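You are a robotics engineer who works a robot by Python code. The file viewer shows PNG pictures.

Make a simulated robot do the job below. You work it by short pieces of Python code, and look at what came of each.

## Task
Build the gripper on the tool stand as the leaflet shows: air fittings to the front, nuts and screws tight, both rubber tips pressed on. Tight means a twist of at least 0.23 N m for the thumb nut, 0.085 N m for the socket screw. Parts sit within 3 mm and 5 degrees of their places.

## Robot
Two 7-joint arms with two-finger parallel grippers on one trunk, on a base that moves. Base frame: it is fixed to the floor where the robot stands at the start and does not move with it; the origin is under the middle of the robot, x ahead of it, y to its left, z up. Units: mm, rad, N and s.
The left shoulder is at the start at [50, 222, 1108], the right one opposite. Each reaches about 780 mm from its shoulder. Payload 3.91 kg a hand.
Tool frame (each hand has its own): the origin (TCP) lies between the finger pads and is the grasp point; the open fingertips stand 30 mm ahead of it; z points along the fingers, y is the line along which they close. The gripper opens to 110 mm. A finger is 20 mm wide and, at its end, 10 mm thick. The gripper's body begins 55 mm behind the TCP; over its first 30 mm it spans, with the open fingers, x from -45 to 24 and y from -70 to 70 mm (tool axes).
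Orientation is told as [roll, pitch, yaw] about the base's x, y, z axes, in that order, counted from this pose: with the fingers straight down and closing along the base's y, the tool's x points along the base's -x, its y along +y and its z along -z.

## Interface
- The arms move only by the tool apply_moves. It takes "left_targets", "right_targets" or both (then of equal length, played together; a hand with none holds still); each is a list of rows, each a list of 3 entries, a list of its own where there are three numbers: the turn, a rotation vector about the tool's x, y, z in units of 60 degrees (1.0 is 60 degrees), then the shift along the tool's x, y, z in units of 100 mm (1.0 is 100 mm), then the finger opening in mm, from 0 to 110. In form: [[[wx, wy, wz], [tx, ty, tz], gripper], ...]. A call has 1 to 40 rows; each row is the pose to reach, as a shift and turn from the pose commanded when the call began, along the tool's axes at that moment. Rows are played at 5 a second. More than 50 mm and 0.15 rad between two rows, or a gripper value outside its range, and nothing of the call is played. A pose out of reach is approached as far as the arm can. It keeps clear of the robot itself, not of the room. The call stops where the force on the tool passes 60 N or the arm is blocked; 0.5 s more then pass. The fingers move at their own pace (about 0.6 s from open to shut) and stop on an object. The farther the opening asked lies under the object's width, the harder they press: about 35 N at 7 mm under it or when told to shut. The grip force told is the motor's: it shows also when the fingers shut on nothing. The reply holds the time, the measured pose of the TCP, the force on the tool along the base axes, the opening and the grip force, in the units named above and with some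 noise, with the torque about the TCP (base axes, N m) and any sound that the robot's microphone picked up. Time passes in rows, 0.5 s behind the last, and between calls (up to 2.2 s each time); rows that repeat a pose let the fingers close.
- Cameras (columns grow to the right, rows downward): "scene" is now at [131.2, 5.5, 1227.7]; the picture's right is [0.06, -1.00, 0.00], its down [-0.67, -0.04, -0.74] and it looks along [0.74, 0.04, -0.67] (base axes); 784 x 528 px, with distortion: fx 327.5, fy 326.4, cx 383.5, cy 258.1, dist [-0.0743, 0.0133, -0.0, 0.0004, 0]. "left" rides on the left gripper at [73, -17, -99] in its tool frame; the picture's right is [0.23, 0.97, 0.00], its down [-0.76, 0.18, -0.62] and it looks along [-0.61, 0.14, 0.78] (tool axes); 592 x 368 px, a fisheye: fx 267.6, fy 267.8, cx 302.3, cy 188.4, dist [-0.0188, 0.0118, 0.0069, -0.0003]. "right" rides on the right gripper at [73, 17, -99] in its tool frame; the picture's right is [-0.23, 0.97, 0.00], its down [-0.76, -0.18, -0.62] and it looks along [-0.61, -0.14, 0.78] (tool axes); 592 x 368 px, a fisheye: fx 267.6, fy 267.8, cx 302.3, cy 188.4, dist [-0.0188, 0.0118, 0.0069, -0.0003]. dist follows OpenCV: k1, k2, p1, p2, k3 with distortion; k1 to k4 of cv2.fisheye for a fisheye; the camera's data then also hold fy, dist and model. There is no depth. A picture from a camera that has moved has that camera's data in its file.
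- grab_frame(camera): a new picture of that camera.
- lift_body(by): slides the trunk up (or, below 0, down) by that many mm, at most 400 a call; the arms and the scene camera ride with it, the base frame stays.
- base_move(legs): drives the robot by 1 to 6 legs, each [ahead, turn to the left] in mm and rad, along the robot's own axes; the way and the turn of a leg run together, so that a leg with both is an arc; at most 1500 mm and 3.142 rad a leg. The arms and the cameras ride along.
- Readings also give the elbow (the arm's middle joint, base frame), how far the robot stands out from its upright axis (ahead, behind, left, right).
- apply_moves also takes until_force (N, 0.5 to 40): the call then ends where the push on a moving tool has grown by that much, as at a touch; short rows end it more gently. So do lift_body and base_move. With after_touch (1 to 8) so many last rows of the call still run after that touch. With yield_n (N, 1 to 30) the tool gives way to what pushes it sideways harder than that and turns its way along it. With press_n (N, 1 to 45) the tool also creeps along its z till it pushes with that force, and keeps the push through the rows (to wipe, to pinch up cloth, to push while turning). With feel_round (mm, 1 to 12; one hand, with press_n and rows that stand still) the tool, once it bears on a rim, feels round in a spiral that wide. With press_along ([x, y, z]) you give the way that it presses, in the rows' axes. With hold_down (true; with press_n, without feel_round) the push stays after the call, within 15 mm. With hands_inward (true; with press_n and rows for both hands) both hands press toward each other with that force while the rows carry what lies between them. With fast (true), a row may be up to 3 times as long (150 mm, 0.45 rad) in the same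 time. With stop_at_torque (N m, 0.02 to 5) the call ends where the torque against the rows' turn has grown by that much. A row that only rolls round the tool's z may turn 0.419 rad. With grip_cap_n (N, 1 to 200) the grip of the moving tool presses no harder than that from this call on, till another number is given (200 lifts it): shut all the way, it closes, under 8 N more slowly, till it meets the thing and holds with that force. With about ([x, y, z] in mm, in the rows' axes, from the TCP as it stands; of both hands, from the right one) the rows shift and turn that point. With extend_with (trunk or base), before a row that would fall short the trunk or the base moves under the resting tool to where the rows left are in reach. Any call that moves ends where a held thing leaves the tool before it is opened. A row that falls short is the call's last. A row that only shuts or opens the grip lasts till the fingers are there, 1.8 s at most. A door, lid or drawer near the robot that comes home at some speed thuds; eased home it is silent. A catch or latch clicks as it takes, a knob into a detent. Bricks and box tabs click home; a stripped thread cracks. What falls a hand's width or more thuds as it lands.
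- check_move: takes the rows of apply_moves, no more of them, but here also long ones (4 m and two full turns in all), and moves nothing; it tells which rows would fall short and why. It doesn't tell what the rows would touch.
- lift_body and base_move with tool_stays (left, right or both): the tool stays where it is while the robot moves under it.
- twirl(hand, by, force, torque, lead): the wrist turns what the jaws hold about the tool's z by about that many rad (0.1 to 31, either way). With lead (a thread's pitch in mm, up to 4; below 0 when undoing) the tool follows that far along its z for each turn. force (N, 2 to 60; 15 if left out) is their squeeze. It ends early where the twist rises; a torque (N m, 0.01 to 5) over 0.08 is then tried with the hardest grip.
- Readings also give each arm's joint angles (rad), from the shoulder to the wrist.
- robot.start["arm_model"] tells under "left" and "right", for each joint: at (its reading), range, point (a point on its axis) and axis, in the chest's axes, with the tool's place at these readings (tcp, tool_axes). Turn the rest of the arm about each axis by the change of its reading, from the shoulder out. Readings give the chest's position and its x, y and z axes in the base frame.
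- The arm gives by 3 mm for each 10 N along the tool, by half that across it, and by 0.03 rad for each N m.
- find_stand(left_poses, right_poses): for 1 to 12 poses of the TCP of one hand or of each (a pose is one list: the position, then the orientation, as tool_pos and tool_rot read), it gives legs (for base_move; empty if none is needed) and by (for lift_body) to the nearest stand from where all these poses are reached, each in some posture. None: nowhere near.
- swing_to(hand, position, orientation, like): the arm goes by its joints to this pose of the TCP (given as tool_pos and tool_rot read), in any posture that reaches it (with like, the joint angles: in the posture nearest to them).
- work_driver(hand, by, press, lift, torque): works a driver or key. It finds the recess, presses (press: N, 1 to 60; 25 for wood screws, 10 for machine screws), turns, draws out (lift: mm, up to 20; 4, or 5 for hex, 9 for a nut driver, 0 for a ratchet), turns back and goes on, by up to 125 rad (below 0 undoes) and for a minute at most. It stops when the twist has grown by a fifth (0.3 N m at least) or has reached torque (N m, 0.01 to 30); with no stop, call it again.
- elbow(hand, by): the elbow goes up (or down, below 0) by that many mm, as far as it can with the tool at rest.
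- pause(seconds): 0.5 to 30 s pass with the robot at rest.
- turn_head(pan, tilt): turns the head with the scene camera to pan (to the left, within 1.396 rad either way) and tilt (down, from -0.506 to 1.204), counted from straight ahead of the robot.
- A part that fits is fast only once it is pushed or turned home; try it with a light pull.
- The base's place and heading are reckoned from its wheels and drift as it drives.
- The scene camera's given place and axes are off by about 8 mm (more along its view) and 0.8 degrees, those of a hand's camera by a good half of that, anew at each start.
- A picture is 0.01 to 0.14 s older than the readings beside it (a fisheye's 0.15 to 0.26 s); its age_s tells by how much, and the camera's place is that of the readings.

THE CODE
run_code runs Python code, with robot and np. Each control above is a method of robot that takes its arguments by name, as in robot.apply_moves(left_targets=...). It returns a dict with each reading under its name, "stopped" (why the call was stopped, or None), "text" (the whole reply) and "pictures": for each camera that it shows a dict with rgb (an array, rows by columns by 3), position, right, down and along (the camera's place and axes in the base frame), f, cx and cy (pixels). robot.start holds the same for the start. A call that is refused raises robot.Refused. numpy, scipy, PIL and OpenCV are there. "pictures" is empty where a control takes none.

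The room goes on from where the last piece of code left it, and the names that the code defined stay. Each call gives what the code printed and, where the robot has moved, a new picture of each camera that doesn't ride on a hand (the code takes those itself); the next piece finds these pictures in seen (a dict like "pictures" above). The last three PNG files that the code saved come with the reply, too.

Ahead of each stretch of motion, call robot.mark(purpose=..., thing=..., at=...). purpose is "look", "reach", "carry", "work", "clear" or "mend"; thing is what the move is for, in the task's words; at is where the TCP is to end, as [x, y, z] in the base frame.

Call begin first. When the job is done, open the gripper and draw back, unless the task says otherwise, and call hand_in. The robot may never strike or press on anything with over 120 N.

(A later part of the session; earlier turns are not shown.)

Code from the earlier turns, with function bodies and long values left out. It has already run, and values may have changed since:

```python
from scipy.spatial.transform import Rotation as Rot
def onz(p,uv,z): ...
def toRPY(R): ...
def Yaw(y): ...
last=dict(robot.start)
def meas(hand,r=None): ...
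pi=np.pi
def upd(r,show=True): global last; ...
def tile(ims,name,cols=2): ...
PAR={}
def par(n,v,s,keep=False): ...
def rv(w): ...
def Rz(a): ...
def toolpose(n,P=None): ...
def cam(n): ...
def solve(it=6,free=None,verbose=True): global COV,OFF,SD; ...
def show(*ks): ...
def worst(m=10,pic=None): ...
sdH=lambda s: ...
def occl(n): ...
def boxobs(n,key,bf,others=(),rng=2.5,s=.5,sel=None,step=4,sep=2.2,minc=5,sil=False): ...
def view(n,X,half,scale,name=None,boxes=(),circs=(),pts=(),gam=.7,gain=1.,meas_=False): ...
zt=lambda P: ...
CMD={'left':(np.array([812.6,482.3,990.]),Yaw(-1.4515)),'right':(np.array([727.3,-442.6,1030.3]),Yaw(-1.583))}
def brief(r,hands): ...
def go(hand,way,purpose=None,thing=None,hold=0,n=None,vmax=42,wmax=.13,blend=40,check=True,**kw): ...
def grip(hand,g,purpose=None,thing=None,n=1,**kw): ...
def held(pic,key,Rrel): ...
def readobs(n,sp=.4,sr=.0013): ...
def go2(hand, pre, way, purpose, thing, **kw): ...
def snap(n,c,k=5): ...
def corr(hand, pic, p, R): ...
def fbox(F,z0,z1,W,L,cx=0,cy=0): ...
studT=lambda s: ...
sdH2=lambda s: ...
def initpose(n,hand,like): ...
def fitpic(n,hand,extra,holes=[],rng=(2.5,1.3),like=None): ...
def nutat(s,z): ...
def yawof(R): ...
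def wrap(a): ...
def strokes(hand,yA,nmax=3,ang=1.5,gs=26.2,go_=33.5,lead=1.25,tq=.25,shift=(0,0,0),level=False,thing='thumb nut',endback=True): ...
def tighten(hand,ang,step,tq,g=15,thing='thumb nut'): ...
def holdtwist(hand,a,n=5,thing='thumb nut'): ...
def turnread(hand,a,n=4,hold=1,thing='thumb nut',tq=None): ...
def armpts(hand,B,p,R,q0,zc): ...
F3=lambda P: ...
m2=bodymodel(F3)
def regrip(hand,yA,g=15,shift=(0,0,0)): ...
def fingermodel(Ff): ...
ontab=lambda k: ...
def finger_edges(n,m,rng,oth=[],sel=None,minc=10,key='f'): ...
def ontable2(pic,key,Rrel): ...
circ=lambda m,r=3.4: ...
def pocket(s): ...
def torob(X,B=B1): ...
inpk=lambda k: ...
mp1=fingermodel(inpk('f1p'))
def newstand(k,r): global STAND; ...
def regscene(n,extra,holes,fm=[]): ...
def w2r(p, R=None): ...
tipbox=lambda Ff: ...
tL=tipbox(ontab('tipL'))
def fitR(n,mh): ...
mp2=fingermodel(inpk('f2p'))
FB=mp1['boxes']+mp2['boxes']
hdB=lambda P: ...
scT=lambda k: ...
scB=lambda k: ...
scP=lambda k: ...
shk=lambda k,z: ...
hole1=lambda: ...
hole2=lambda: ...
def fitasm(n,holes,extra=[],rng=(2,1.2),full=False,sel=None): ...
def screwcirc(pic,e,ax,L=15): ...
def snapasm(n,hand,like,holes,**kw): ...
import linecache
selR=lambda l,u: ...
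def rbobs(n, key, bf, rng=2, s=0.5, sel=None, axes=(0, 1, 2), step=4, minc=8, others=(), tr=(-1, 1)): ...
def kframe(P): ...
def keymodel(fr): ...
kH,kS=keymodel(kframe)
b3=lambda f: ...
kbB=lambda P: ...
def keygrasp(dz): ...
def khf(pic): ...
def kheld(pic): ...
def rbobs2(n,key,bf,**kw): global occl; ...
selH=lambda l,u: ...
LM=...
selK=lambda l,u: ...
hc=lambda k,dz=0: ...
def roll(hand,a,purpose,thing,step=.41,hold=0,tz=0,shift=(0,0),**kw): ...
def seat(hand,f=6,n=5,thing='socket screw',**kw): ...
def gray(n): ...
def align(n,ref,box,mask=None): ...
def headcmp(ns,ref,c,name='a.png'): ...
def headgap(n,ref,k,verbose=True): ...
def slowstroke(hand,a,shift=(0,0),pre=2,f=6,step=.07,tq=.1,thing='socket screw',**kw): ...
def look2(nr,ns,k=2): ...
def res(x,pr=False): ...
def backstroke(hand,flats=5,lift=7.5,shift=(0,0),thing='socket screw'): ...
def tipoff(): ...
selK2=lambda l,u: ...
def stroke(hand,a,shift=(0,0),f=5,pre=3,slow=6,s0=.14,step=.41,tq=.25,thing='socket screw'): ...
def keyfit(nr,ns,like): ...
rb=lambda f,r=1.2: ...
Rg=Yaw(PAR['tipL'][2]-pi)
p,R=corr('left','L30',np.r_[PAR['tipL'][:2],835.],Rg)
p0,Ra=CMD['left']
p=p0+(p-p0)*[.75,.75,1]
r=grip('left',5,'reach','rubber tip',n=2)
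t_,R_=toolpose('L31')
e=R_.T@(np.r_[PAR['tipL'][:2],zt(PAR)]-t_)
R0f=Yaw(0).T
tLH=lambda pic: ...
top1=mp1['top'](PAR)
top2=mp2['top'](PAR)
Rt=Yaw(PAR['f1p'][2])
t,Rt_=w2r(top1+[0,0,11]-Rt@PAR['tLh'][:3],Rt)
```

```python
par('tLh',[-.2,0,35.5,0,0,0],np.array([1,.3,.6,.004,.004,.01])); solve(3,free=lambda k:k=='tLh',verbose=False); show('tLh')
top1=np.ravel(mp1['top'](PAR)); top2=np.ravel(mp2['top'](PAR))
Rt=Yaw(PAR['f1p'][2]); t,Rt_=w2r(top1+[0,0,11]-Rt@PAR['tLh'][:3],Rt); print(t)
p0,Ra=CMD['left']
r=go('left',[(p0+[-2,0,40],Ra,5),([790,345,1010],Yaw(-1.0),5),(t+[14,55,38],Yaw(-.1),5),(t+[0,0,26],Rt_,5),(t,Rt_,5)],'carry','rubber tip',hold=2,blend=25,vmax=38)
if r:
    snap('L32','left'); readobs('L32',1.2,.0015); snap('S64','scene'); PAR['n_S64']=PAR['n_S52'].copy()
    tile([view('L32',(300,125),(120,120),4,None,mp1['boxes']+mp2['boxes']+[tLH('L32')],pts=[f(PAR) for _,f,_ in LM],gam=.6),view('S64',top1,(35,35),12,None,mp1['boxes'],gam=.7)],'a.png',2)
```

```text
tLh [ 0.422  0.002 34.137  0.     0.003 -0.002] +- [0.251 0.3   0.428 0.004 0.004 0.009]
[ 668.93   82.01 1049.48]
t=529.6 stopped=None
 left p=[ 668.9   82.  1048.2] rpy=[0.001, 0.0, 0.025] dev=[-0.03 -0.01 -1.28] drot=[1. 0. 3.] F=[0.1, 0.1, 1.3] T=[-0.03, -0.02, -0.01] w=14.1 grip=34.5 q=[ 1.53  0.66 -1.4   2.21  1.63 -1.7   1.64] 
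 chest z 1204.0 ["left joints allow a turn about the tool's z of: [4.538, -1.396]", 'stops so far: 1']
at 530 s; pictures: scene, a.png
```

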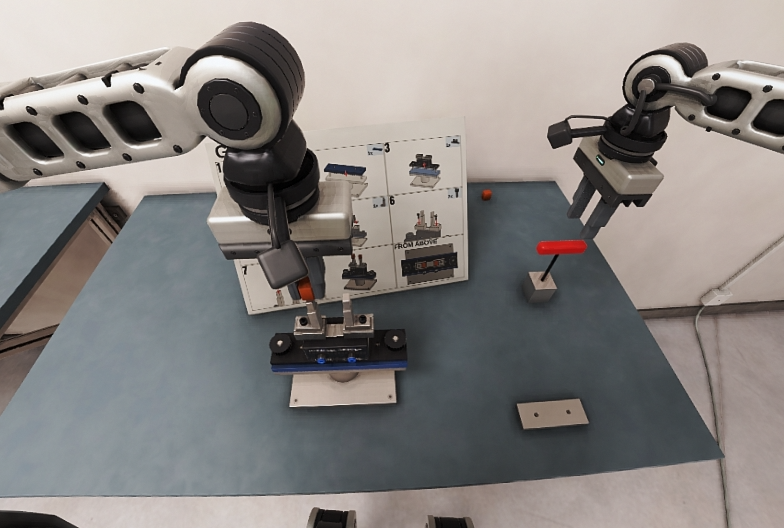

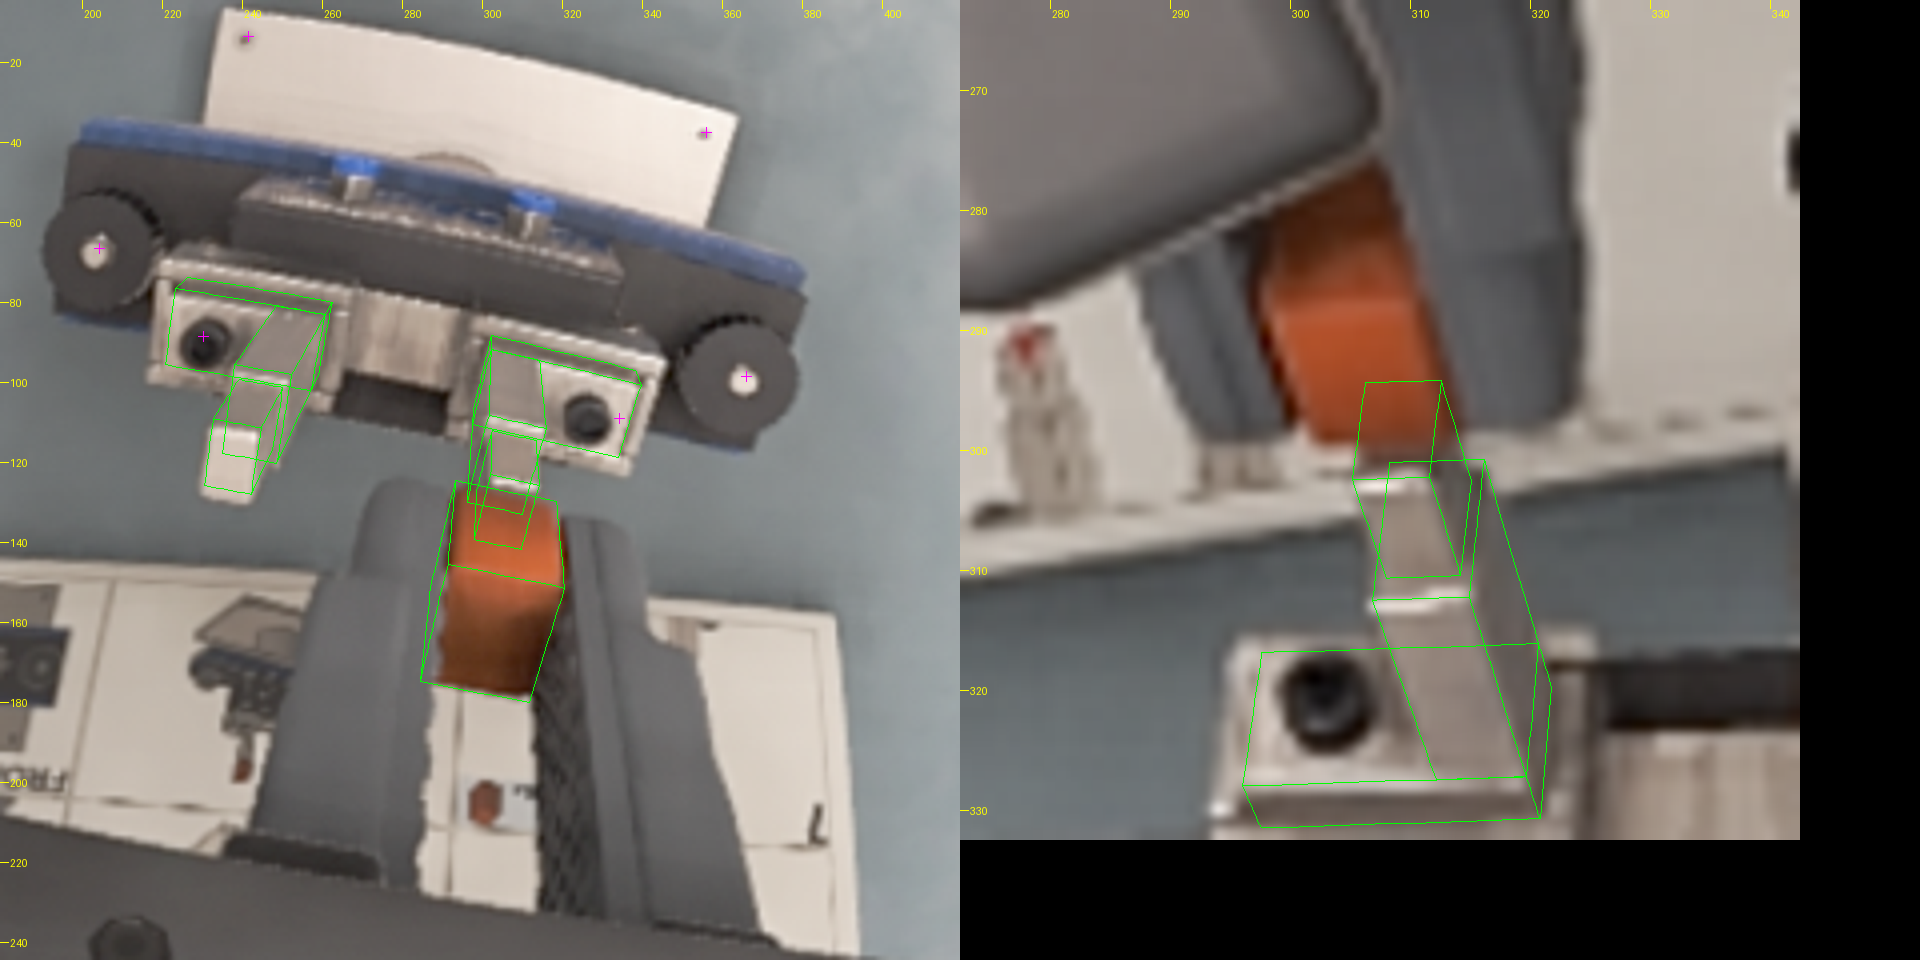

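```python
LML=[('sR',sdH(-1),3.5),('sL',sdH(1),3.5),('stL',studT(1),7),('stR',studT(-1),7)]
selT=lambda l,u: not(u[1]>122 and 262<u[0]<345)
fitasm('L32',LML,sel=selT,full=True)
fitasm('S64',[],sel=lambda l,u: u[1]>301.5 or u[0]>330)
T32=tLH('L32')
def inneredge(n,key,bf,rng=1.5):
    global occl
    oc=occl; occl=lambda n:[]
    try: boxobs(n,key,bf,rng=rng,step=2,sel=lambda l,u:l[0]==-1 and abs(l[2])==1 and abs(l[1])<.7,minc=6,sep=1)
    finally: occl=oc
for g in(2,1.2):
    rbobs2('L32','tLh',rb(T32),rng=g,step=2.5,axes=(1,),minc=6,tr=(-.7,.7)); inneredge('S64','tLh',T32,g); solve(3,verbose=False)
show('tLh','tp_d'); worst(5,['L32','S64'])
def tipbase(pic,key,Rrel): return held(pic,key,Rrel)(PAR)
b,Rb=tipbase('L32','tLh',R0f); top1=np.ravel(mp1['top'](PAR)); print('tenon - tip',top1-b,'rot',1000*Rot.from_matrix(Rz(PAR['f1p'][2])@Rb.T).as_rotvec(),toolpose('L32')[0])
tile([view('L32',(303,140),(35,45),10,None,mp1['boxes']+[T32],gam=.6,meas_=True),view('S64',top1+[0,0,5],(25,25),18,None,mp1['boxes']+[T32],gam=.7,meas_=True)],'a.png',2)
```

```text
sR [-1.   0.8]; sL [0.2 0.2]; stL [0.4 0.5]; stR [0.  0.1]; [(1.5, ('L32', 'p1foot')), (1.4, ('L32', 'p1ten')), (1.1, ('L32', 'p2ten')), (0.8, ('L32', 'stL'))]
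[(1.3, ('S64', 'p1foot')), (0.8, ('S64', 'p2ten')), (0.8, ('S64', 'jw1')), (0.8, ('S64', 'p2up'))]
tLh [ 0.342  0.002 34.761  0.     0.001 -0.004] +- [0.304 0.3   0.507 0.004 0.004 0.009]
tp_d [17.207 14.032 24.219] +- [0.168 0.086 0.36 ]
[(1.5, ('L32', 'p1foot')), (1.4, ('L32', 'p1ten')), (1.2, ('S64', 'p1foot')), (1.2, ('S64', 'tLh')), (1.1, ('L32', 'p2ten'))]
tenon - tip [ 0.04  1.93 -9.08] rot [-1.69 -1.96 -5.08] [ 668.5    80.26 1048.07]
at 530 s; pictures: a.png
```

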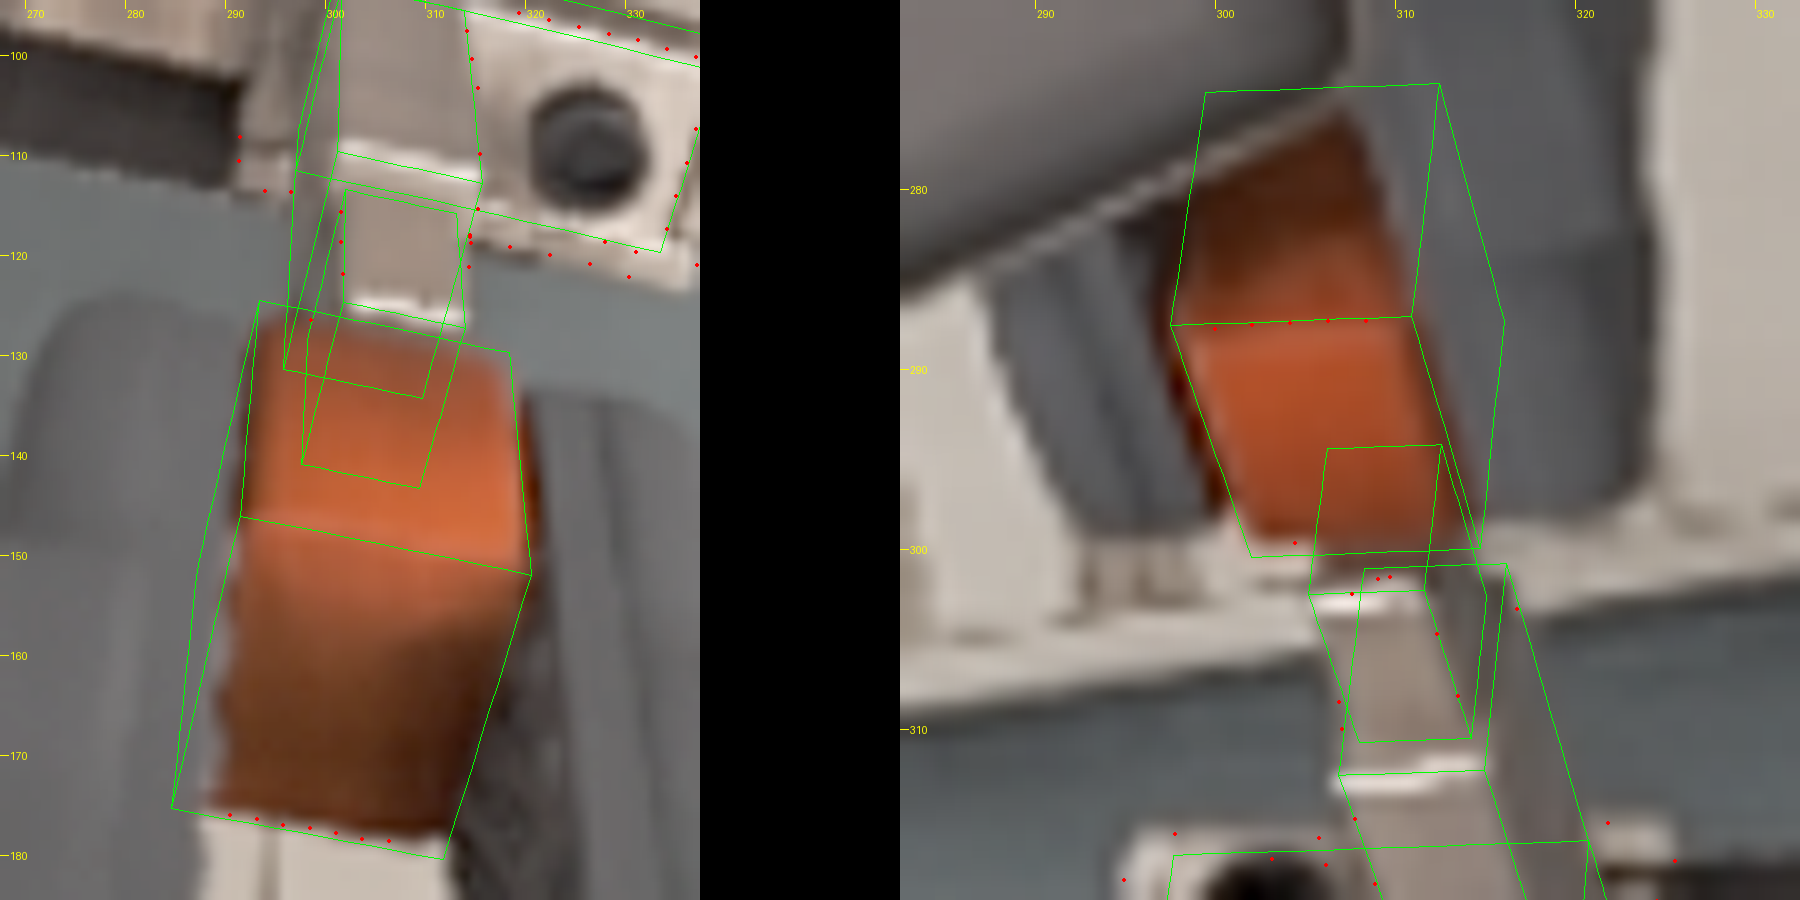

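```python
p0,Ra=CMD['left']; Ra=rv(np.array([0,0,-.004]))@Ra
r=go('left',[(p0+[0,1.2,-4],Ra,5),(p0+[0,1.2,-24],Ra,5)],'carry','rubber tip',vmax=2.5,blend=.5,until_force=5)
print(meas('left')[0],CMD['left'][0])
snap('L33','left'); initpose('L33','left','L32'); readobs('L33',1.2,.0015); snap('S65','scene'); PAR['n_S65']=PAR['n_S64'].copy()
tile([view('L33',(303,140),(35,45),10,None,gam=.6),view('S65',top1+[0,0,0],(25,25),18,None,gam=.7)],'a.png',2)
```

```text
t=532.0 stopped=stopped in row 10 (left hand): the force on the tool changed by as much as was asked; the commanded pose now lies on the row's line, as far along as the tool got
 left p=[ 669.5   83.4 1032.1] rpy=[0.0, 0.002, 0.014] dev=[0.57 0.19 6.62] drot=[-0.  2. -4.] F=[-1.8, 2.8, -1.0] T=[0.08, 0.06, 0.0] w=14.1 grip=33.5 q=[ 1.5   0.67 -1.43  2.22  1.59 -1.68  1.63] 
 chest z 1203.9 ["left joints allow a turn about the tool's z of: [4.538, -1.396]", 'stops so far: 1', "stopped in row 10 (left hand): the force on the tool changed by as much as was asked; the commanded pose now lies on the row's line, as far along as the tool got"]
[ 669.5   83.4 1032.1] [ 669.5   83.4 1032.1]
at 532 s; pictures: scene, a.png
```

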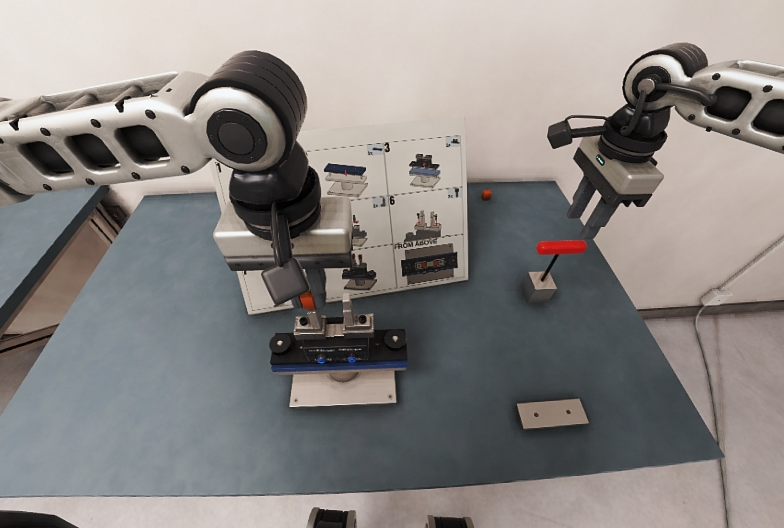

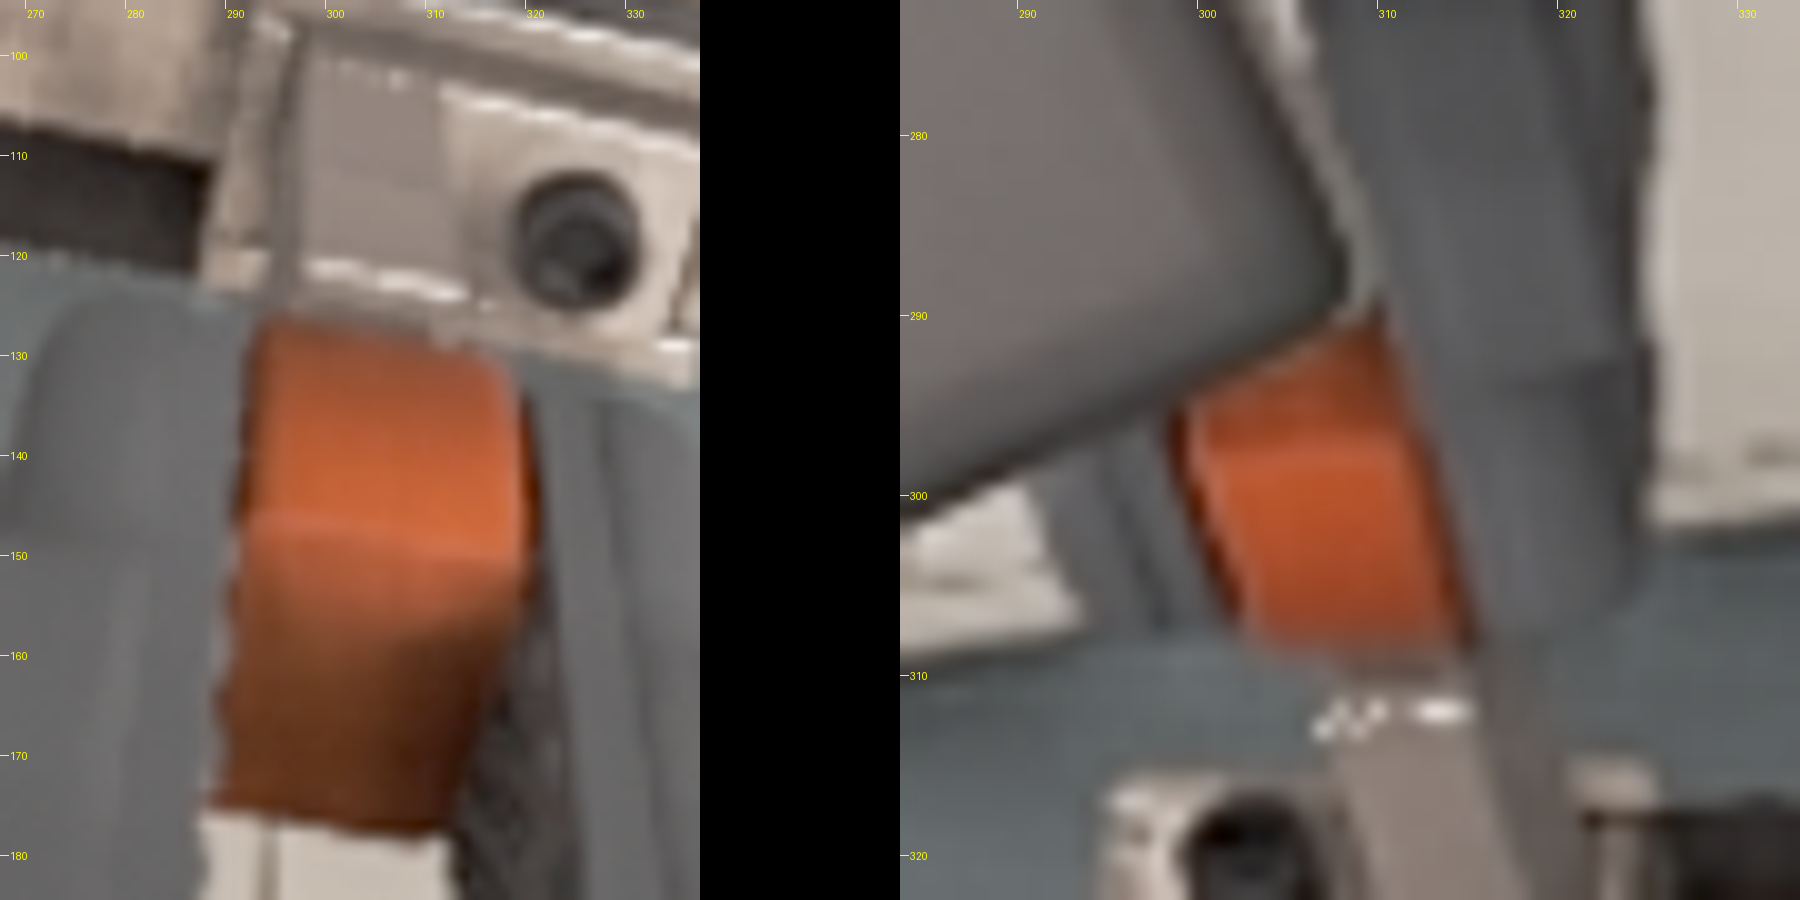

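```python
robot.mark(purpose='work',thing='rubber tip',at=[669.5,83.4,1021.5])
r=upd(robot.apply_moves(left_targets=[[[0,0,0],[0,0,0],5.]]*7,press_n=25),False); brief(r,['left']); print({k:v for k,v in r.items() if 'sound' in k or 'heard' in k or 'mean' in k}); print([l for l in r['text'].splitlines() if not l.startswith(('left_','right_'))])
snap('L34','left'); initpose('L34','left','L32'); readobs('L34',1.2,.0015); snap('S66','scene'); PAR['n_S66']=PAR['n_S64'].copy()
tile([view('L34',(303,140),(35,45),10,None,mp1['boxes'],gam=.6),view('S66',top1+[0,0,-5],(25,25),18,None,mp1['boxes'],gam=.7)],'a.png',2)
```

```text
t=533.7 stopped=None
 left p=[ 667.8   81.9 1021.4] rpy=[0.002, -0.004, 0.014] dev=[ -1.7  -1.5 -10.7] drot=[ 2. -6.  0.] F=[-4.5, 5.2, 27.5] T=[0.18, 0.12, 0.02] w=14.1 grip=33.4 q=[ 1.48  0.67 -1.45  2.22  1.54 -1.67  1.63] 
 chest z 1205.5 ["left joints allow a turn about the tool's z of: [4.538, -1.396]", 'heard: snap', 'stops so far: 1']
{'left_mean force': [-3.97, 4.27, 13.71], 'right_mean force': [0.1, 0.01, 0.0], 'heard': 'snap'}
['clock: 533.7', "left joints allow a turn about the tool's z of: [4.538, -1.396]", 'trunk travel left (down, up): [-446.0, 36.0]', 'robot x, y, heading: [339.1, 1.5, -0.068]', 'stands out: [553.0, 293.0, 453.0, 499.0]', 'chest position: [337.8, 0.4, 1205.5]', 'chest axes: [[0.9973, -0.0733, 0.002], [0.0733, 0.9973, -0.0002], [-0.002, 0.0003, 1.0]]', 'head pan, tilt: [0.051, 0.869]', 'heard: snap', 'stops so far: 1']
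at 534 s; pictures: scene, a.png
```

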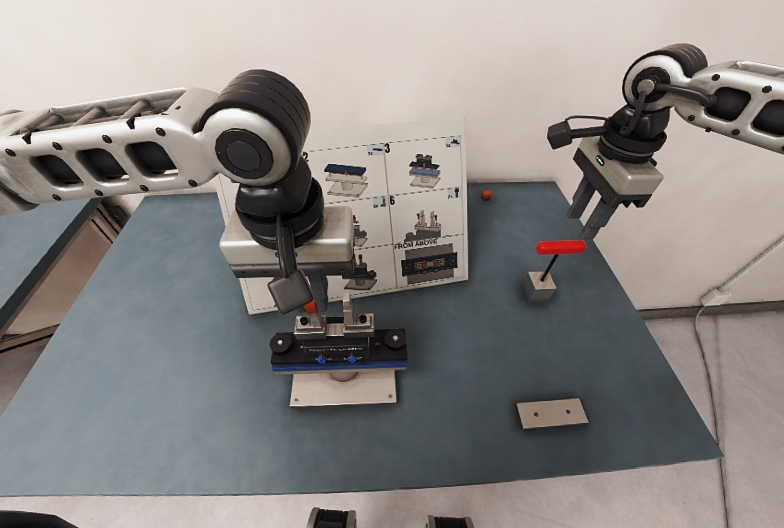

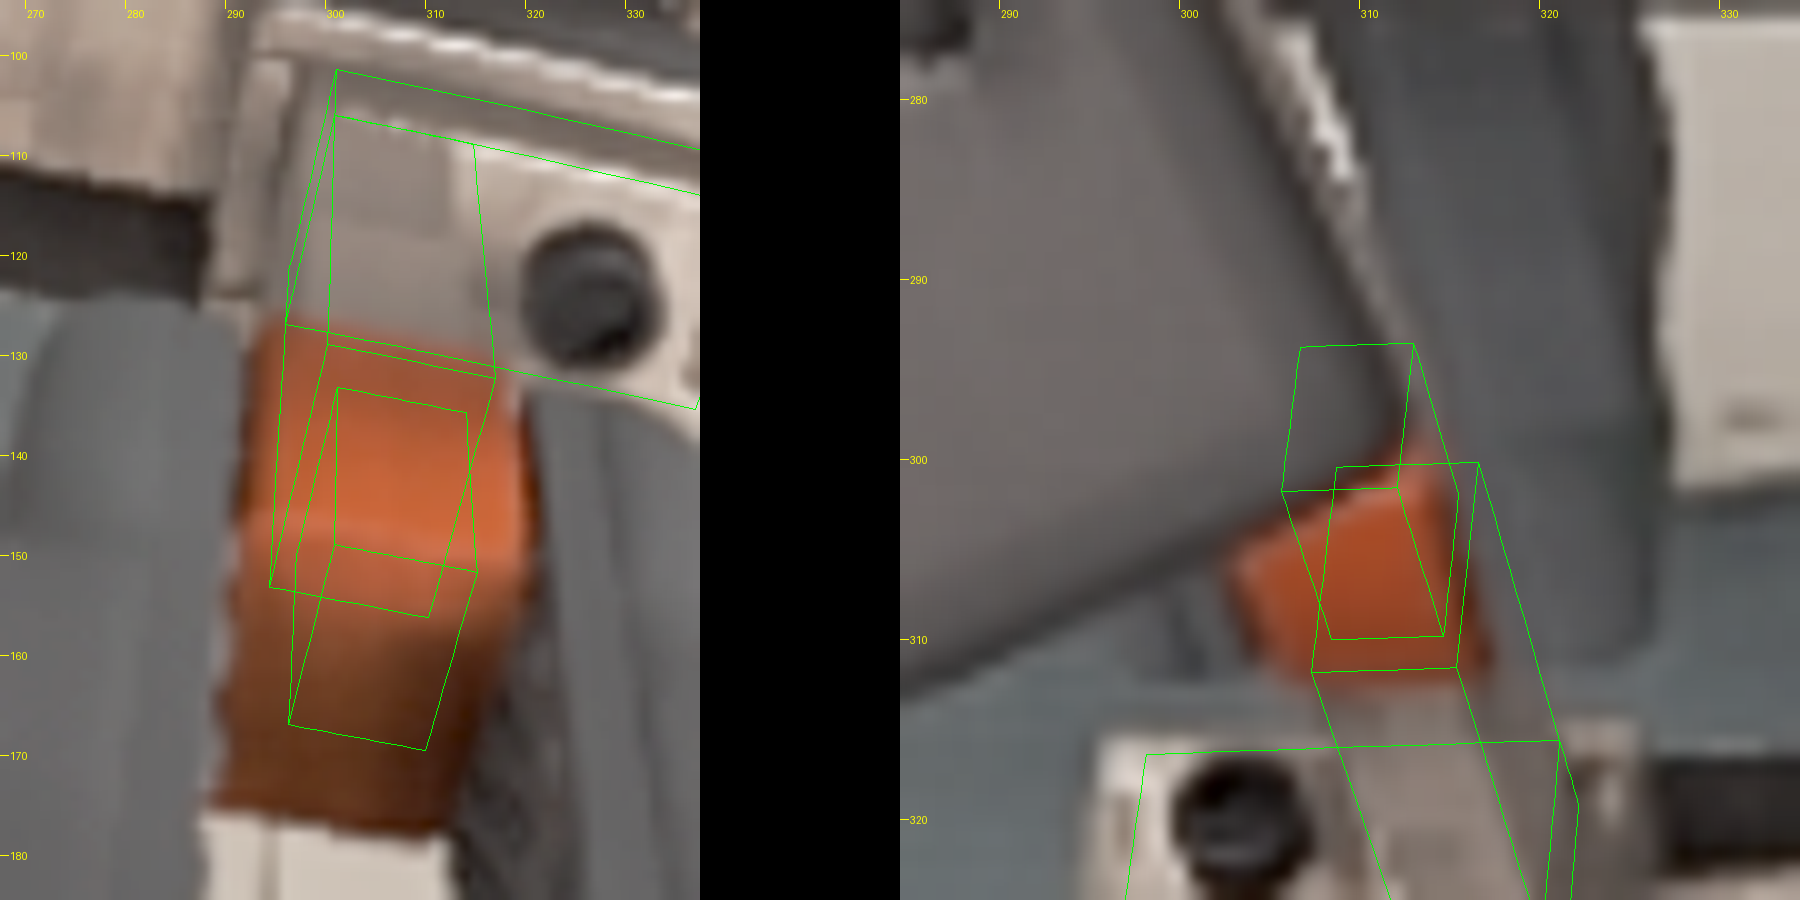

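```python
p0,Ra=meas('left'); CMD['left']=(p0+[.6,-.7,-7.5],Ra); q=p0+[0,0,-.8]
r=go2('left',[(q+[0,0,-2],Ra,5),(q,Ra,24),(q,Ra,28)],[(q+[0,0,42],Ra,28),([660,150,1085],Ra,34),([640,330,1085],Yaw(-.1),34)],'clear','rubber tip',blend=22,vmax=40)
snap('S67','scene'); PAR['n_S67']=PAR['n_S64'].copy()
view('S67',top1/2+top2/2+[0,0,-20],(55,45),9,'a.png',gam=.7)
```

```text
t=536.5 stopped=None
 left p=[ 641.   329.7 1082.5] rpy=[-0.002, 0.004, -0.096] dev=[ 1.  -0.3 -2.5] drot=[-2.  4.  4.] F=[0.5, 0.1, -0.4] T=[0.0, 0.0, 0.01] w=33.9 grip=0.1 q=[ 1.47  1.63 -1.19  2.32  1.77 -1.77  0.69] 
 chest z 1204.7 ["left joints allow a turn about the tool's z of: [3.665, -2.269]", 'stops so far: 1']
at 537 s; pictures: scene, a.png
```

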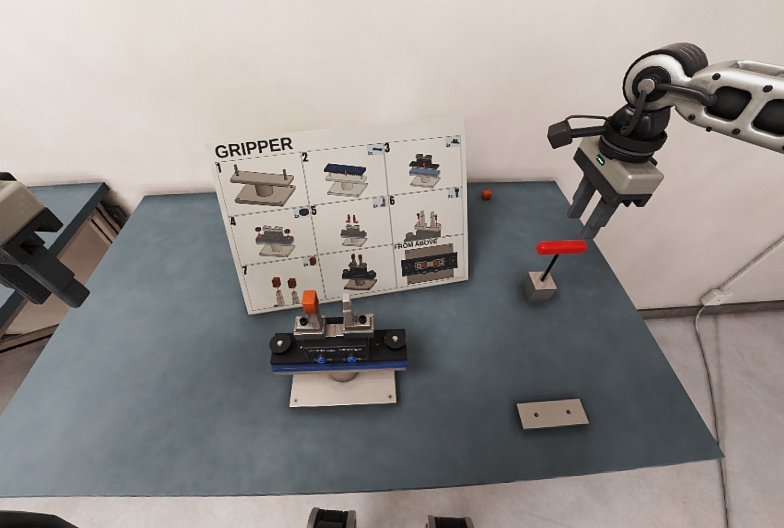

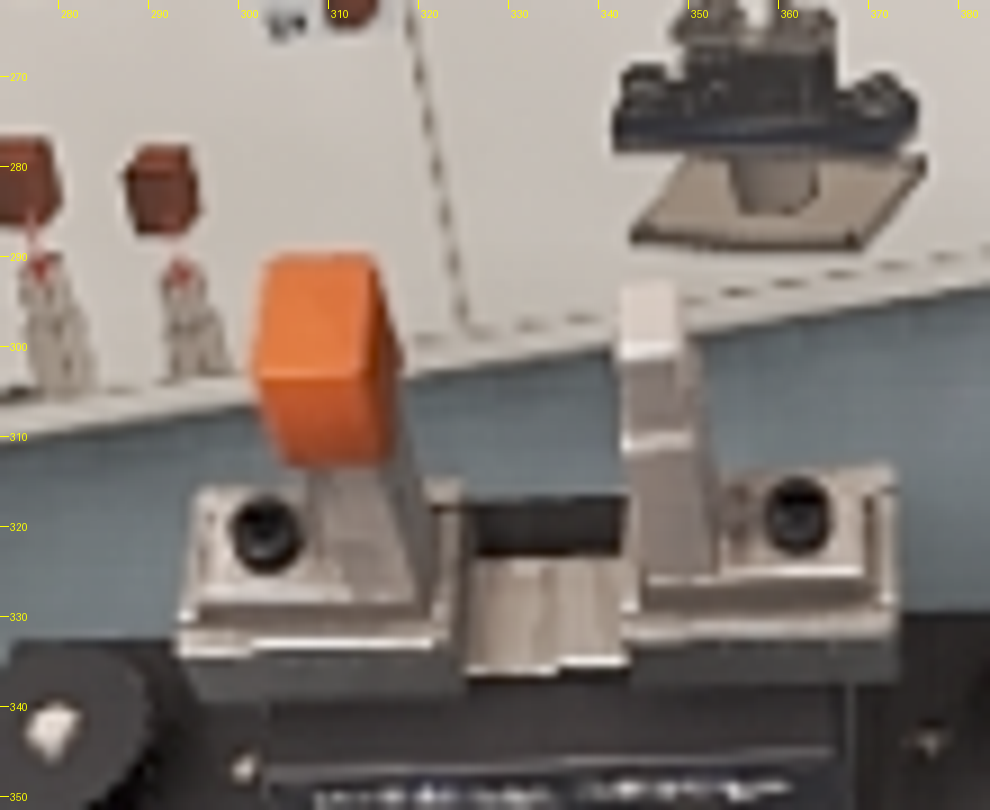

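```python
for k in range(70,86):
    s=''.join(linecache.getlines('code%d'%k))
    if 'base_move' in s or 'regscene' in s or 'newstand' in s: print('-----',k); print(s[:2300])
def tilted(yaw,th): return Yaw(yaw)@rv(np.array([0,th,0]))
for th in(-.26,-.35,-.45):
    R=tilted(PAR['tipR'][2]+pi/2,th); print(th,R[:,2].round(2),robot.find_stand(right_poses=[[1097.5,-262.3,834,*map(float,toRPY(R))]])['text'])
```

```text
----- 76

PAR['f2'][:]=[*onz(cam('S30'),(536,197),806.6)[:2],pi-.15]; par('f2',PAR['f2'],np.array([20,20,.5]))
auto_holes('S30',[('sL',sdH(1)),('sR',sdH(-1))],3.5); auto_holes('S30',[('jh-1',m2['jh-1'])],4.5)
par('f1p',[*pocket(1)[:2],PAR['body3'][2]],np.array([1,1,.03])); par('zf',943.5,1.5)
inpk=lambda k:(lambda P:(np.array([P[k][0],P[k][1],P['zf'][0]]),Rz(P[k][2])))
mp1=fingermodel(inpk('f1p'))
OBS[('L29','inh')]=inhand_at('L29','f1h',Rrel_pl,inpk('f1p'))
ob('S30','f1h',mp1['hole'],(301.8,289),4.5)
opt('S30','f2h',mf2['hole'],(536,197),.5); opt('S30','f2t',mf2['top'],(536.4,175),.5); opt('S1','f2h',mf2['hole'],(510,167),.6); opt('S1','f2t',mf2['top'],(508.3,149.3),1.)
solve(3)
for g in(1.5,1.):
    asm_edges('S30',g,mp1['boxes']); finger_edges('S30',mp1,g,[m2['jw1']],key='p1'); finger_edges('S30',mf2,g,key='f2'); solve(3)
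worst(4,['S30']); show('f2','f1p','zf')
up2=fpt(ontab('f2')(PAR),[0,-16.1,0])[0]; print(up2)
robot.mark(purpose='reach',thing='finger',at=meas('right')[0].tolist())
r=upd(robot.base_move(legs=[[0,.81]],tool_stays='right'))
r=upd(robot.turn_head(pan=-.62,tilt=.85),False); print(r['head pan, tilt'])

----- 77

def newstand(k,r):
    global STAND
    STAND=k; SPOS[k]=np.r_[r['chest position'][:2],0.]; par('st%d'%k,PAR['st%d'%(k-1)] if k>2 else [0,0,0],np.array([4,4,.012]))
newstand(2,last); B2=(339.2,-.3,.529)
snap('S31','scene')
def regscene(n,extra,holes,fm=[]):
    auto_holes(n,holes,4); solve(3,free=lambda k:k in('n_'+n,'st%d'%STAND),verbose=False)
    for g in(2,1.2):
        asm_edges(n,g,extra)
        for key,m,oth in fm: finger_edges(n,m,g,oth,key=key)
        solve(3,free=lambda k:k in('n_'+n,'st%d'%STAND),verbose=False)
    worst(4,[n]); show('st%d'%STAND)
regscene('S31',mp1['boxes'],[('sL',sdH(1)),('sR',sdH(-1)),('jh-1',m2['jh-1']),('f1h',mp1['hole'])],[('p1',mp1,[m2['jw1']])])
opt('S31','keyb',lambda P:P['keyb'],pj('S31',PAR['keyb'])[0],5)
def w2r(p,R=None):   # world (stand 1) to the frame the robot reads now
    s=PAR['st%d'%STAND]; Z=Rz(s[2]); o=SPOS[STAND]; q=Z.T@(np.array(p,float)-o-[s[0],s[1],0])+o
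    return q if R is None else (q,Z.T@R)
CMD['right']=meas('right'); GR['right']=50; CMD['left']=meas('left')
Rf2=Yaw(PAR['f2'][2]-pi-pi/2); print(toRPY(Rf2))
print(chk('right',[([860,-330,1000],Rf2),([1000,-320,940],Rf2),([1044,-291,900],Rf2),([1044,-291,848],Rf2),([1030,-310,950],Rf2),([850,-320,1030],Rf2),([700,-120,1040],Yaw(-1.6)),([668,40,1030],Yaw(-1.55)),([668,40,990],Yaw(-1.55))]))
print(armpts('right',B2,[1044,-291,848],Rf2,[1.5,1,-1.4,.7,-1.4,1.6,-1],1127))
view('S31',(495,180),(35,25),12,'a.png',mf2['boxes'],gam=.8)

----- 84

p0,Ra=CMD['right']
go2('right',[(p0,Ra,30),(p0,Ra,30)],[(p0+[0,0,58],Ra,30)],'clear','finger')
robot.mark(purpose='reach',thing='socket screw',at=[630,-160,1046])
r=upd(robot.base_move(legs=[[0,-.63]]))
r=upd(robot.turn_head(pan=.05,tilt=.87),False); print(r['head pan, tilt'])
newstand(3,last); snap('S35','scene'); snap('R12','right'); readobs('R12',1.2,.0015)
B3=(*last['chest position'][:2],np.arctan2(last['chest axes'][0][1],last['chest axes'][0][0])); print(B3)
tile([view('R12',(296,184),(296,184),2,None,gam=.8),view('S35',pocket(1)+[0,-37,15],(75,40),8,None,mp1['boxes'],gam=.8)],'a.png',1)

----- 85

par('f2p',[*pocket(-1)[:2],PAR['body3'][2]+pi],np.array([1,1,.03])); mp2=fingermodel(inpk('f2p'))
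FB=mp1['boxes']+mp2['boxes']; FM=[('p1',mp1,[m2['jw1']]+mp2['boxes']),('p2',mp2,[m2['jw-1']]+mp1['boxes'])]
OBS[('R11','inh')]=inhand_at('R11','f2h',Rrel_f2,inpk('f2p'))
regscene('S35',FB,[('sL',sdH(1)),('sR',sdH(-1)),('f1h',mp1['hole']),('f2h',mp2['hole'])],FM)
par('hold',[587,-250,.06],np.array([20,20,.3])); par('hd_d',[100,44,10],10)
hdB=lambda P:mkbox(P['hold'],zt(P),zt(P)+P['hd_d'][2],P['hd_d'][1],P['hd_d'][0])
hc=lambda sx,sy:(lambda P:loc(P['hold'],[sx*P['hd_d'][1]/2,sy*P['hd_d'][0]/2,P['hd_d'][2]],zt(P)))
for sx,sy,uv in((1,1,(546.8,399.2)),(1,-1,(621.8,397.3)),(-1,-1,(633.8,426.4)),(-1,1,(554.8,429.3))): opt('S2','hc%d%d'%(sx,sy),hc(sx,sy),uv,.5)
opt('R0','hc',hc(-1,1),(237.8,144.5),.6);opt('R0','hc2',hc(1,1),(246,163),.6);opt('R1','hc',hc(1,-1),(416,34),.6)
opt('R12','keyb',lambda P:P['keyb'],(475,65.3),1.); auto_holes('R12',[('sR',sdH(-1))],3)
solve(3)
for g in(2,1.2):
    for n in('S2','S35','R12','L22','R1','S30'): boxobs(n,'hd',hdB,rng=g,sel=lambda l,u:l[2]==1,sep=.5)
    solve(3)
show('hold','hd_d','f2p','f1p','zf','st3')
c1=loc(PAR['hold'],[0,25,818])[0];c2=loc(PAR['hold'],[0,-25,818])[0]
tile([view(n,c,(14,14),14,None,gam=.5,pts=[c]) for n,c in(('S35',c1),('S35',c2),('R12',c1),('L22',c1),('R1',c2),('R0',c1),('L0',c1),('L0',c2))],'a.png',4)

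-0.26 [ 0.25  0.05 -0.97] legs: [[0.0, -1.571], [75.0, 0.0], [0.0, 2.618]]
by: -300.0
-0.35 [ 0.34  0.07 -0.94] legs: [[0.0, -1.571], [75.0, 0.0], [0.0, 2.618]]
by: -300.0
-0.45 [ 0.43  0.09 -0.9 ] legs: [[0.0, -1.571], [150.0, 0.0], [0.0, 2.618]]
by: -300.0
at 537 s; pictures: scene
```

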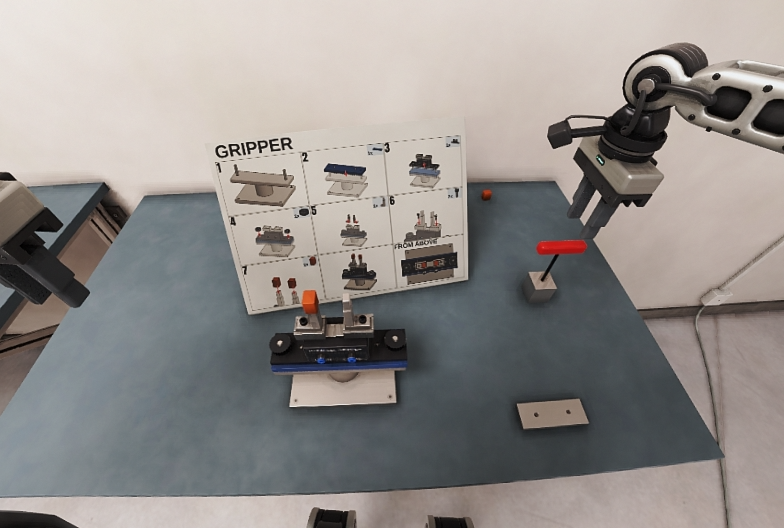

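```python
B4=(338.4,.9,.49)
for cz in(1124,1100,1070):
  for th in(-.26,-.33,-.4):
    R=tilted(PAR['tipR'][2]+pi/2,th); o=armpts('right',B4,[1097.5-15*R[0,2]*0,-262.3,834],R,[1.5,1,-1.4,.7,-1.4,1.6,-2],cz); print(cz,th,o)
```

```text
1124 -0.26 (array([ 1.29,  0.86, -1.39,  0.41, -1.56,  1.14, -3.  ]), np.float64(0.052465377551893976), array([ 487.09, -171.62, 1124.  ]), array([ 765.89, -262.82, 1069.84]), array([1049.68, -272.6 , 1017.61]))
1124 -0.33 (array([ 1.26,  0.96, -1.4 ,  0.61, -1.57,  1.05, -3.  ]), np.float64(0.023314778230992806), array([ 487.09, -171.62, 1124.  ]), array([ 754.61, -292.06, 1070.1 ]), array([1037.28, -275.27, 1013.75]))
1124 -0.4 (array([ 1.24,  1.03, -1.42,  0.74, -1.58,  0.95, -3.  ]), np.float64(0.01419887411149505), array([ 487.09, -171.62, 1124.  ]), array([ 745.19, -311.48, 1071.07]), array([1025.15, -277.88, 1009.  ]))
1100 -0.26 (array([ 1.35,  0.9 , -1.43,  0.5 , -1.57,  1.17, -3.  ]), np.float64(0.03490967850774283), array([ 487.09, -171.62, 1100.  ]), array([ 763.85, -274.73, 1058.14]), array([1049.7 , -272.6 , 1017.61]))
1100 -0.33 (array([ 1.32,  0.99, -1.43,  0.67, -1.58,  1.09, -3.  ]), np.float64(0.01807279905165521), array([ 487.09, -171.62, 1100.  ]), array([ 753.08, -299.99, 1058.2 ]), array([1037.29, -275.27, 1013.75]))
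1100 -0.4 (array([ 1.3 ,  1.06, -1.44,  0.79, -1.59,  1.  , -3.  ]), np.float64(0.011145547770670563), array([ 487.09, -171.62, 1100.  ]), array([ 743.61, -318.15, 1058.69]), array([1025.16, -277.88, 1009.  ]))
1070 -0.26 (array([ 1.42,  0.94, -1.46,  0.56, -1.58,  1.23, -3.  ]), np.float64(0.02639069252979335), array([ 487.09, -171.62, 1070.  ]), array([ 762.31, -283.42, 1042.89]), array([1049.71, -272.6 , 1017.61]))
1070 -0.33 (array([ 1.4 ,  1.02, -1.47,  0.71, -1.59,  1.14, -3.  ]), np.float64(0.014555570001648447), array([ 487.09, -171.62, 1070.  ]), array([ 751.69, -306.51, 1042.26]), array([1037.29, -275.27, 1013.75]))
1070 -0.4 (array([ 1.38,  1.09, -1.47,  0.83, -1.6 ,  1.06, -3.  ]), np.float64(0.008946387121355849), array([ 487.09, -171.62, 1070.  ]), array([ 742.03, -323.91, 1041.85]), array([1025.16, -277.88, 1009.  ]))
at 537 s; pictures: none, as the robot has not moved
```

```python
print('wall foot',onz(cam('S67'),np.array([[660,317.],[700,313.],[770,311]]),0).round(0))
Rg2=tilted(PAR['tipR'][2]-pi/2,.30); print(Rg2.round(2))
print(armpts('right',(338.4,.9,.485),np.r_[PAR['tipR'][:2],813]-23*Rg2[:,2],Rg2,[1.5,1,-1.4,.7,-1.4,1.6,0],1105))
Rp2=tilted(PAR['f2p'][2]-pi-pi/2,.30)
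for dz in(0,40,60): print(armpts('right',(338.4,.9,.485),top2+[0,0,-3+dz]-23*Rp2[:,2],Rp2,[1.5,.5,-1.4,2,-1.4,1.6,0],1105))
robot.mark(purpose='reach',thing='rubber tip',at=meas('right')[0].tolist())
r=upd(robot.lift_body(by=-100,tool_stays='right'),False); brief(r,['left','right'])
r=upd(robot.base_move(legs=[[0,.555]],tool_stays='right'),False); brief(r,['left','right']); print(r['robot x, y, heading'],r['chest position'])
r=upd(robot.turn_head(pan=-.55,tilt=.80),False); print(r['head pan, tilt'])
```

```text
wall foot [[ 1191. -1325.     0.]
 [ 1204. -1548.    -0.]
 [ 1200. -1934.     0.]]
[[ 0.93  0.21  0.29]
 [ 0.2  -0.98  0.06]
 [ 0.3   0.   -0.96]]
(array([ 1.32,  0.99, -1.44,  0.67, -1.58,  1.11, -0.06]), np.float64(0.00012759071654720969), array([ 486.23, -172.36, 1105.  ]), array([ 751.95, -301.03, 1062.39]), array([1035.82, -275.19, 1016.51]))
(array([ 1.76,  0.95, -1.34,  2.37, -1.32,  1.47,  0.36]), np.float64(0.0009151761709694518), array([ 486.23, -172.36, 1105.  ]), array([ 757.02, -290.9 , 1145.  ]), array([ 670.01,  -22.19, 1204.87]))
(array([ 1.87,  0.93, -1.31,  2.3 , -1.19,  1.53,  0.34]), np.float64(0.0006753722563532005), array([ 486.23, -172.36, 1105.  ]), array([ 754.33, -287.24, 1167.44]), array([ 670.01,  -22.19, 1244.86]))
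(array([ 1.93,  0.91, -1.3 ,  2.26, -1.13,  1.56,  0.34]), np.float64(0.0005635392141973876), array([ 486.23, -172.36, 1105.  ]), array([ 752.42, -285.09, 1178.56]), array([ 670.01,  -22.19, 1264.86]))
t=538.7 stopped=None
 left p=[640.1 329.6 982.6] rpy=[0.0, 0.004, -0.094] dev=[   0.1   -0.4 -102.4] drot=[0. 4. 6.] F=[-0.3, -0.5, 0.3] T=[-0.03, 0.02, 0.03] w=33.9 grip=0.0 q=[ 1.49  1.63 -1.22  2.32  1.77 -1.77  0.69]
 right p=[ 813.2 -306.3 1006.4] rpy=[-0.003, -0.007, -1.544] dev=[-0.11  0.03  2.82] drot=[-7.  3. -1.] F=[-1.3, -0.5, 0.2] T=[0.01, -0.01, 0.03] w=36.0 grip=0.1 q=[ 1.79  0.83 -1.6   1.49 -1.44  1.72 -1.01] 
 chest z 1105.0 ['stops so far: 1']
t=544.2 stopped=None
 left p=[417.7 439.7 983. ] rpy=[-0.003, 0.002, 0.472] dev=[-222.3  109.7 -102. ] drot=[ -3.   1. 572.] F=[-0.5, -0.6, -0.6] T=[-0.01, -0.01, 0.0] w=33.9 grip=0.0 q=[ 1.49  1.63 -1.2   2.32  1.78 -1.78  0.7 ]
 right p=[ 817.3 -301.1 1005.1] rpy=[0.0, -0.007, -1.529] dev=[3.99 5.23 1.52] drot=[-7. -0. 14.] F=[0.3, 1.1, -0.2] T=[0.02, 0.02, 0.03] w=36.0 grip=0.0 q=[ 1.83  1.77 -1.46  1.94 -1.49  1.93 -0.95] 
 chest z 1101.4 ['stops so far: 1']
[340.4, 0.6, 0.498] [338.4, 0.5, 1101.4]
[-0.55, 0.798]
at 546 s; pictures: scene
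```

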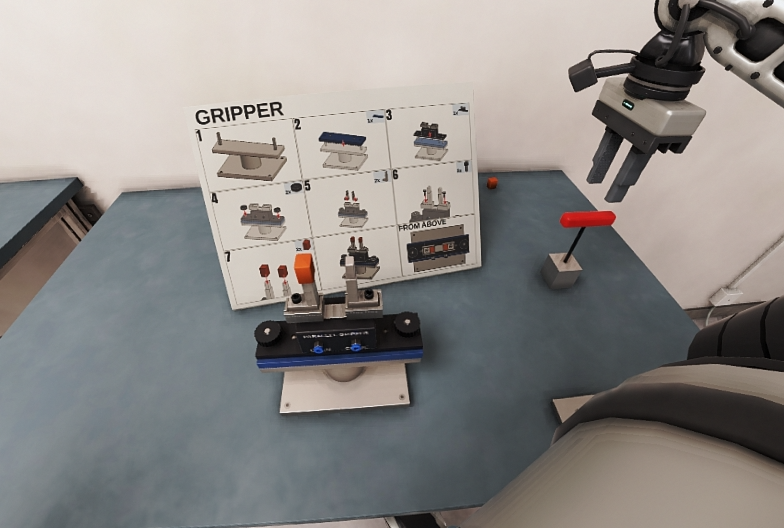

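```python
newstand(4,last); snap('S68','scene'); CMD['right']=meas('right'); CMD['left']=meas('left')
tipOnL=lambda P:fbox((np.ravel(mp1['top'](P))-[0,0,17.5],Rz(P['f1p'][2])),0,23,17.3,14.1)
FM2=[('p1',mp1,[m2['jw1'],tipOnL]+mp2['boxes']),('p2',mp2,[m2['jw-1'],tipOnL]+mp1['boxes'])]
regscene('S68',FB+[tipOnL],[('sL',sdH(1)),('sR',sdH(-1))],FM2)
for g in(2,1.2):
    boxobs('S68','kbB',kbB,[b3(kS),b3(kH)],rng=g,sel=lambda l,u:l[2]==1,step=3,minc=12); solve(3,free=lambda k:k in('n_S68','st4'),verbose=False)
show('st4')
tile([view('S0',(392,264),(392,264),1,None,gam=.9),view('R7',(296,184),(296,184),1,None,gam=.8),view('S67',(700,310),(84,50),5,None,gam=.8),view('R8',(296,184),(296,184),1,None,gam=.8)],'a.png',2)
```

```text
sL [ 0.4 -0.4]; sR [ 0.5 -0.3]; [(1.1, ('S68', 'p1foot')), (1.0, ('S68', 'p2foot')), (0.8, ('S68', 'p2ten')), (0.8, ('S68', 'sL'))]
st4 [0.2857 0.1666 0.0021] +- [0.601 0.77  0.002]
st4 [-0.0328  0.0049  0.0028] +- [0.507 0.552 0.002]
at 546 s; pictures: a.png
```

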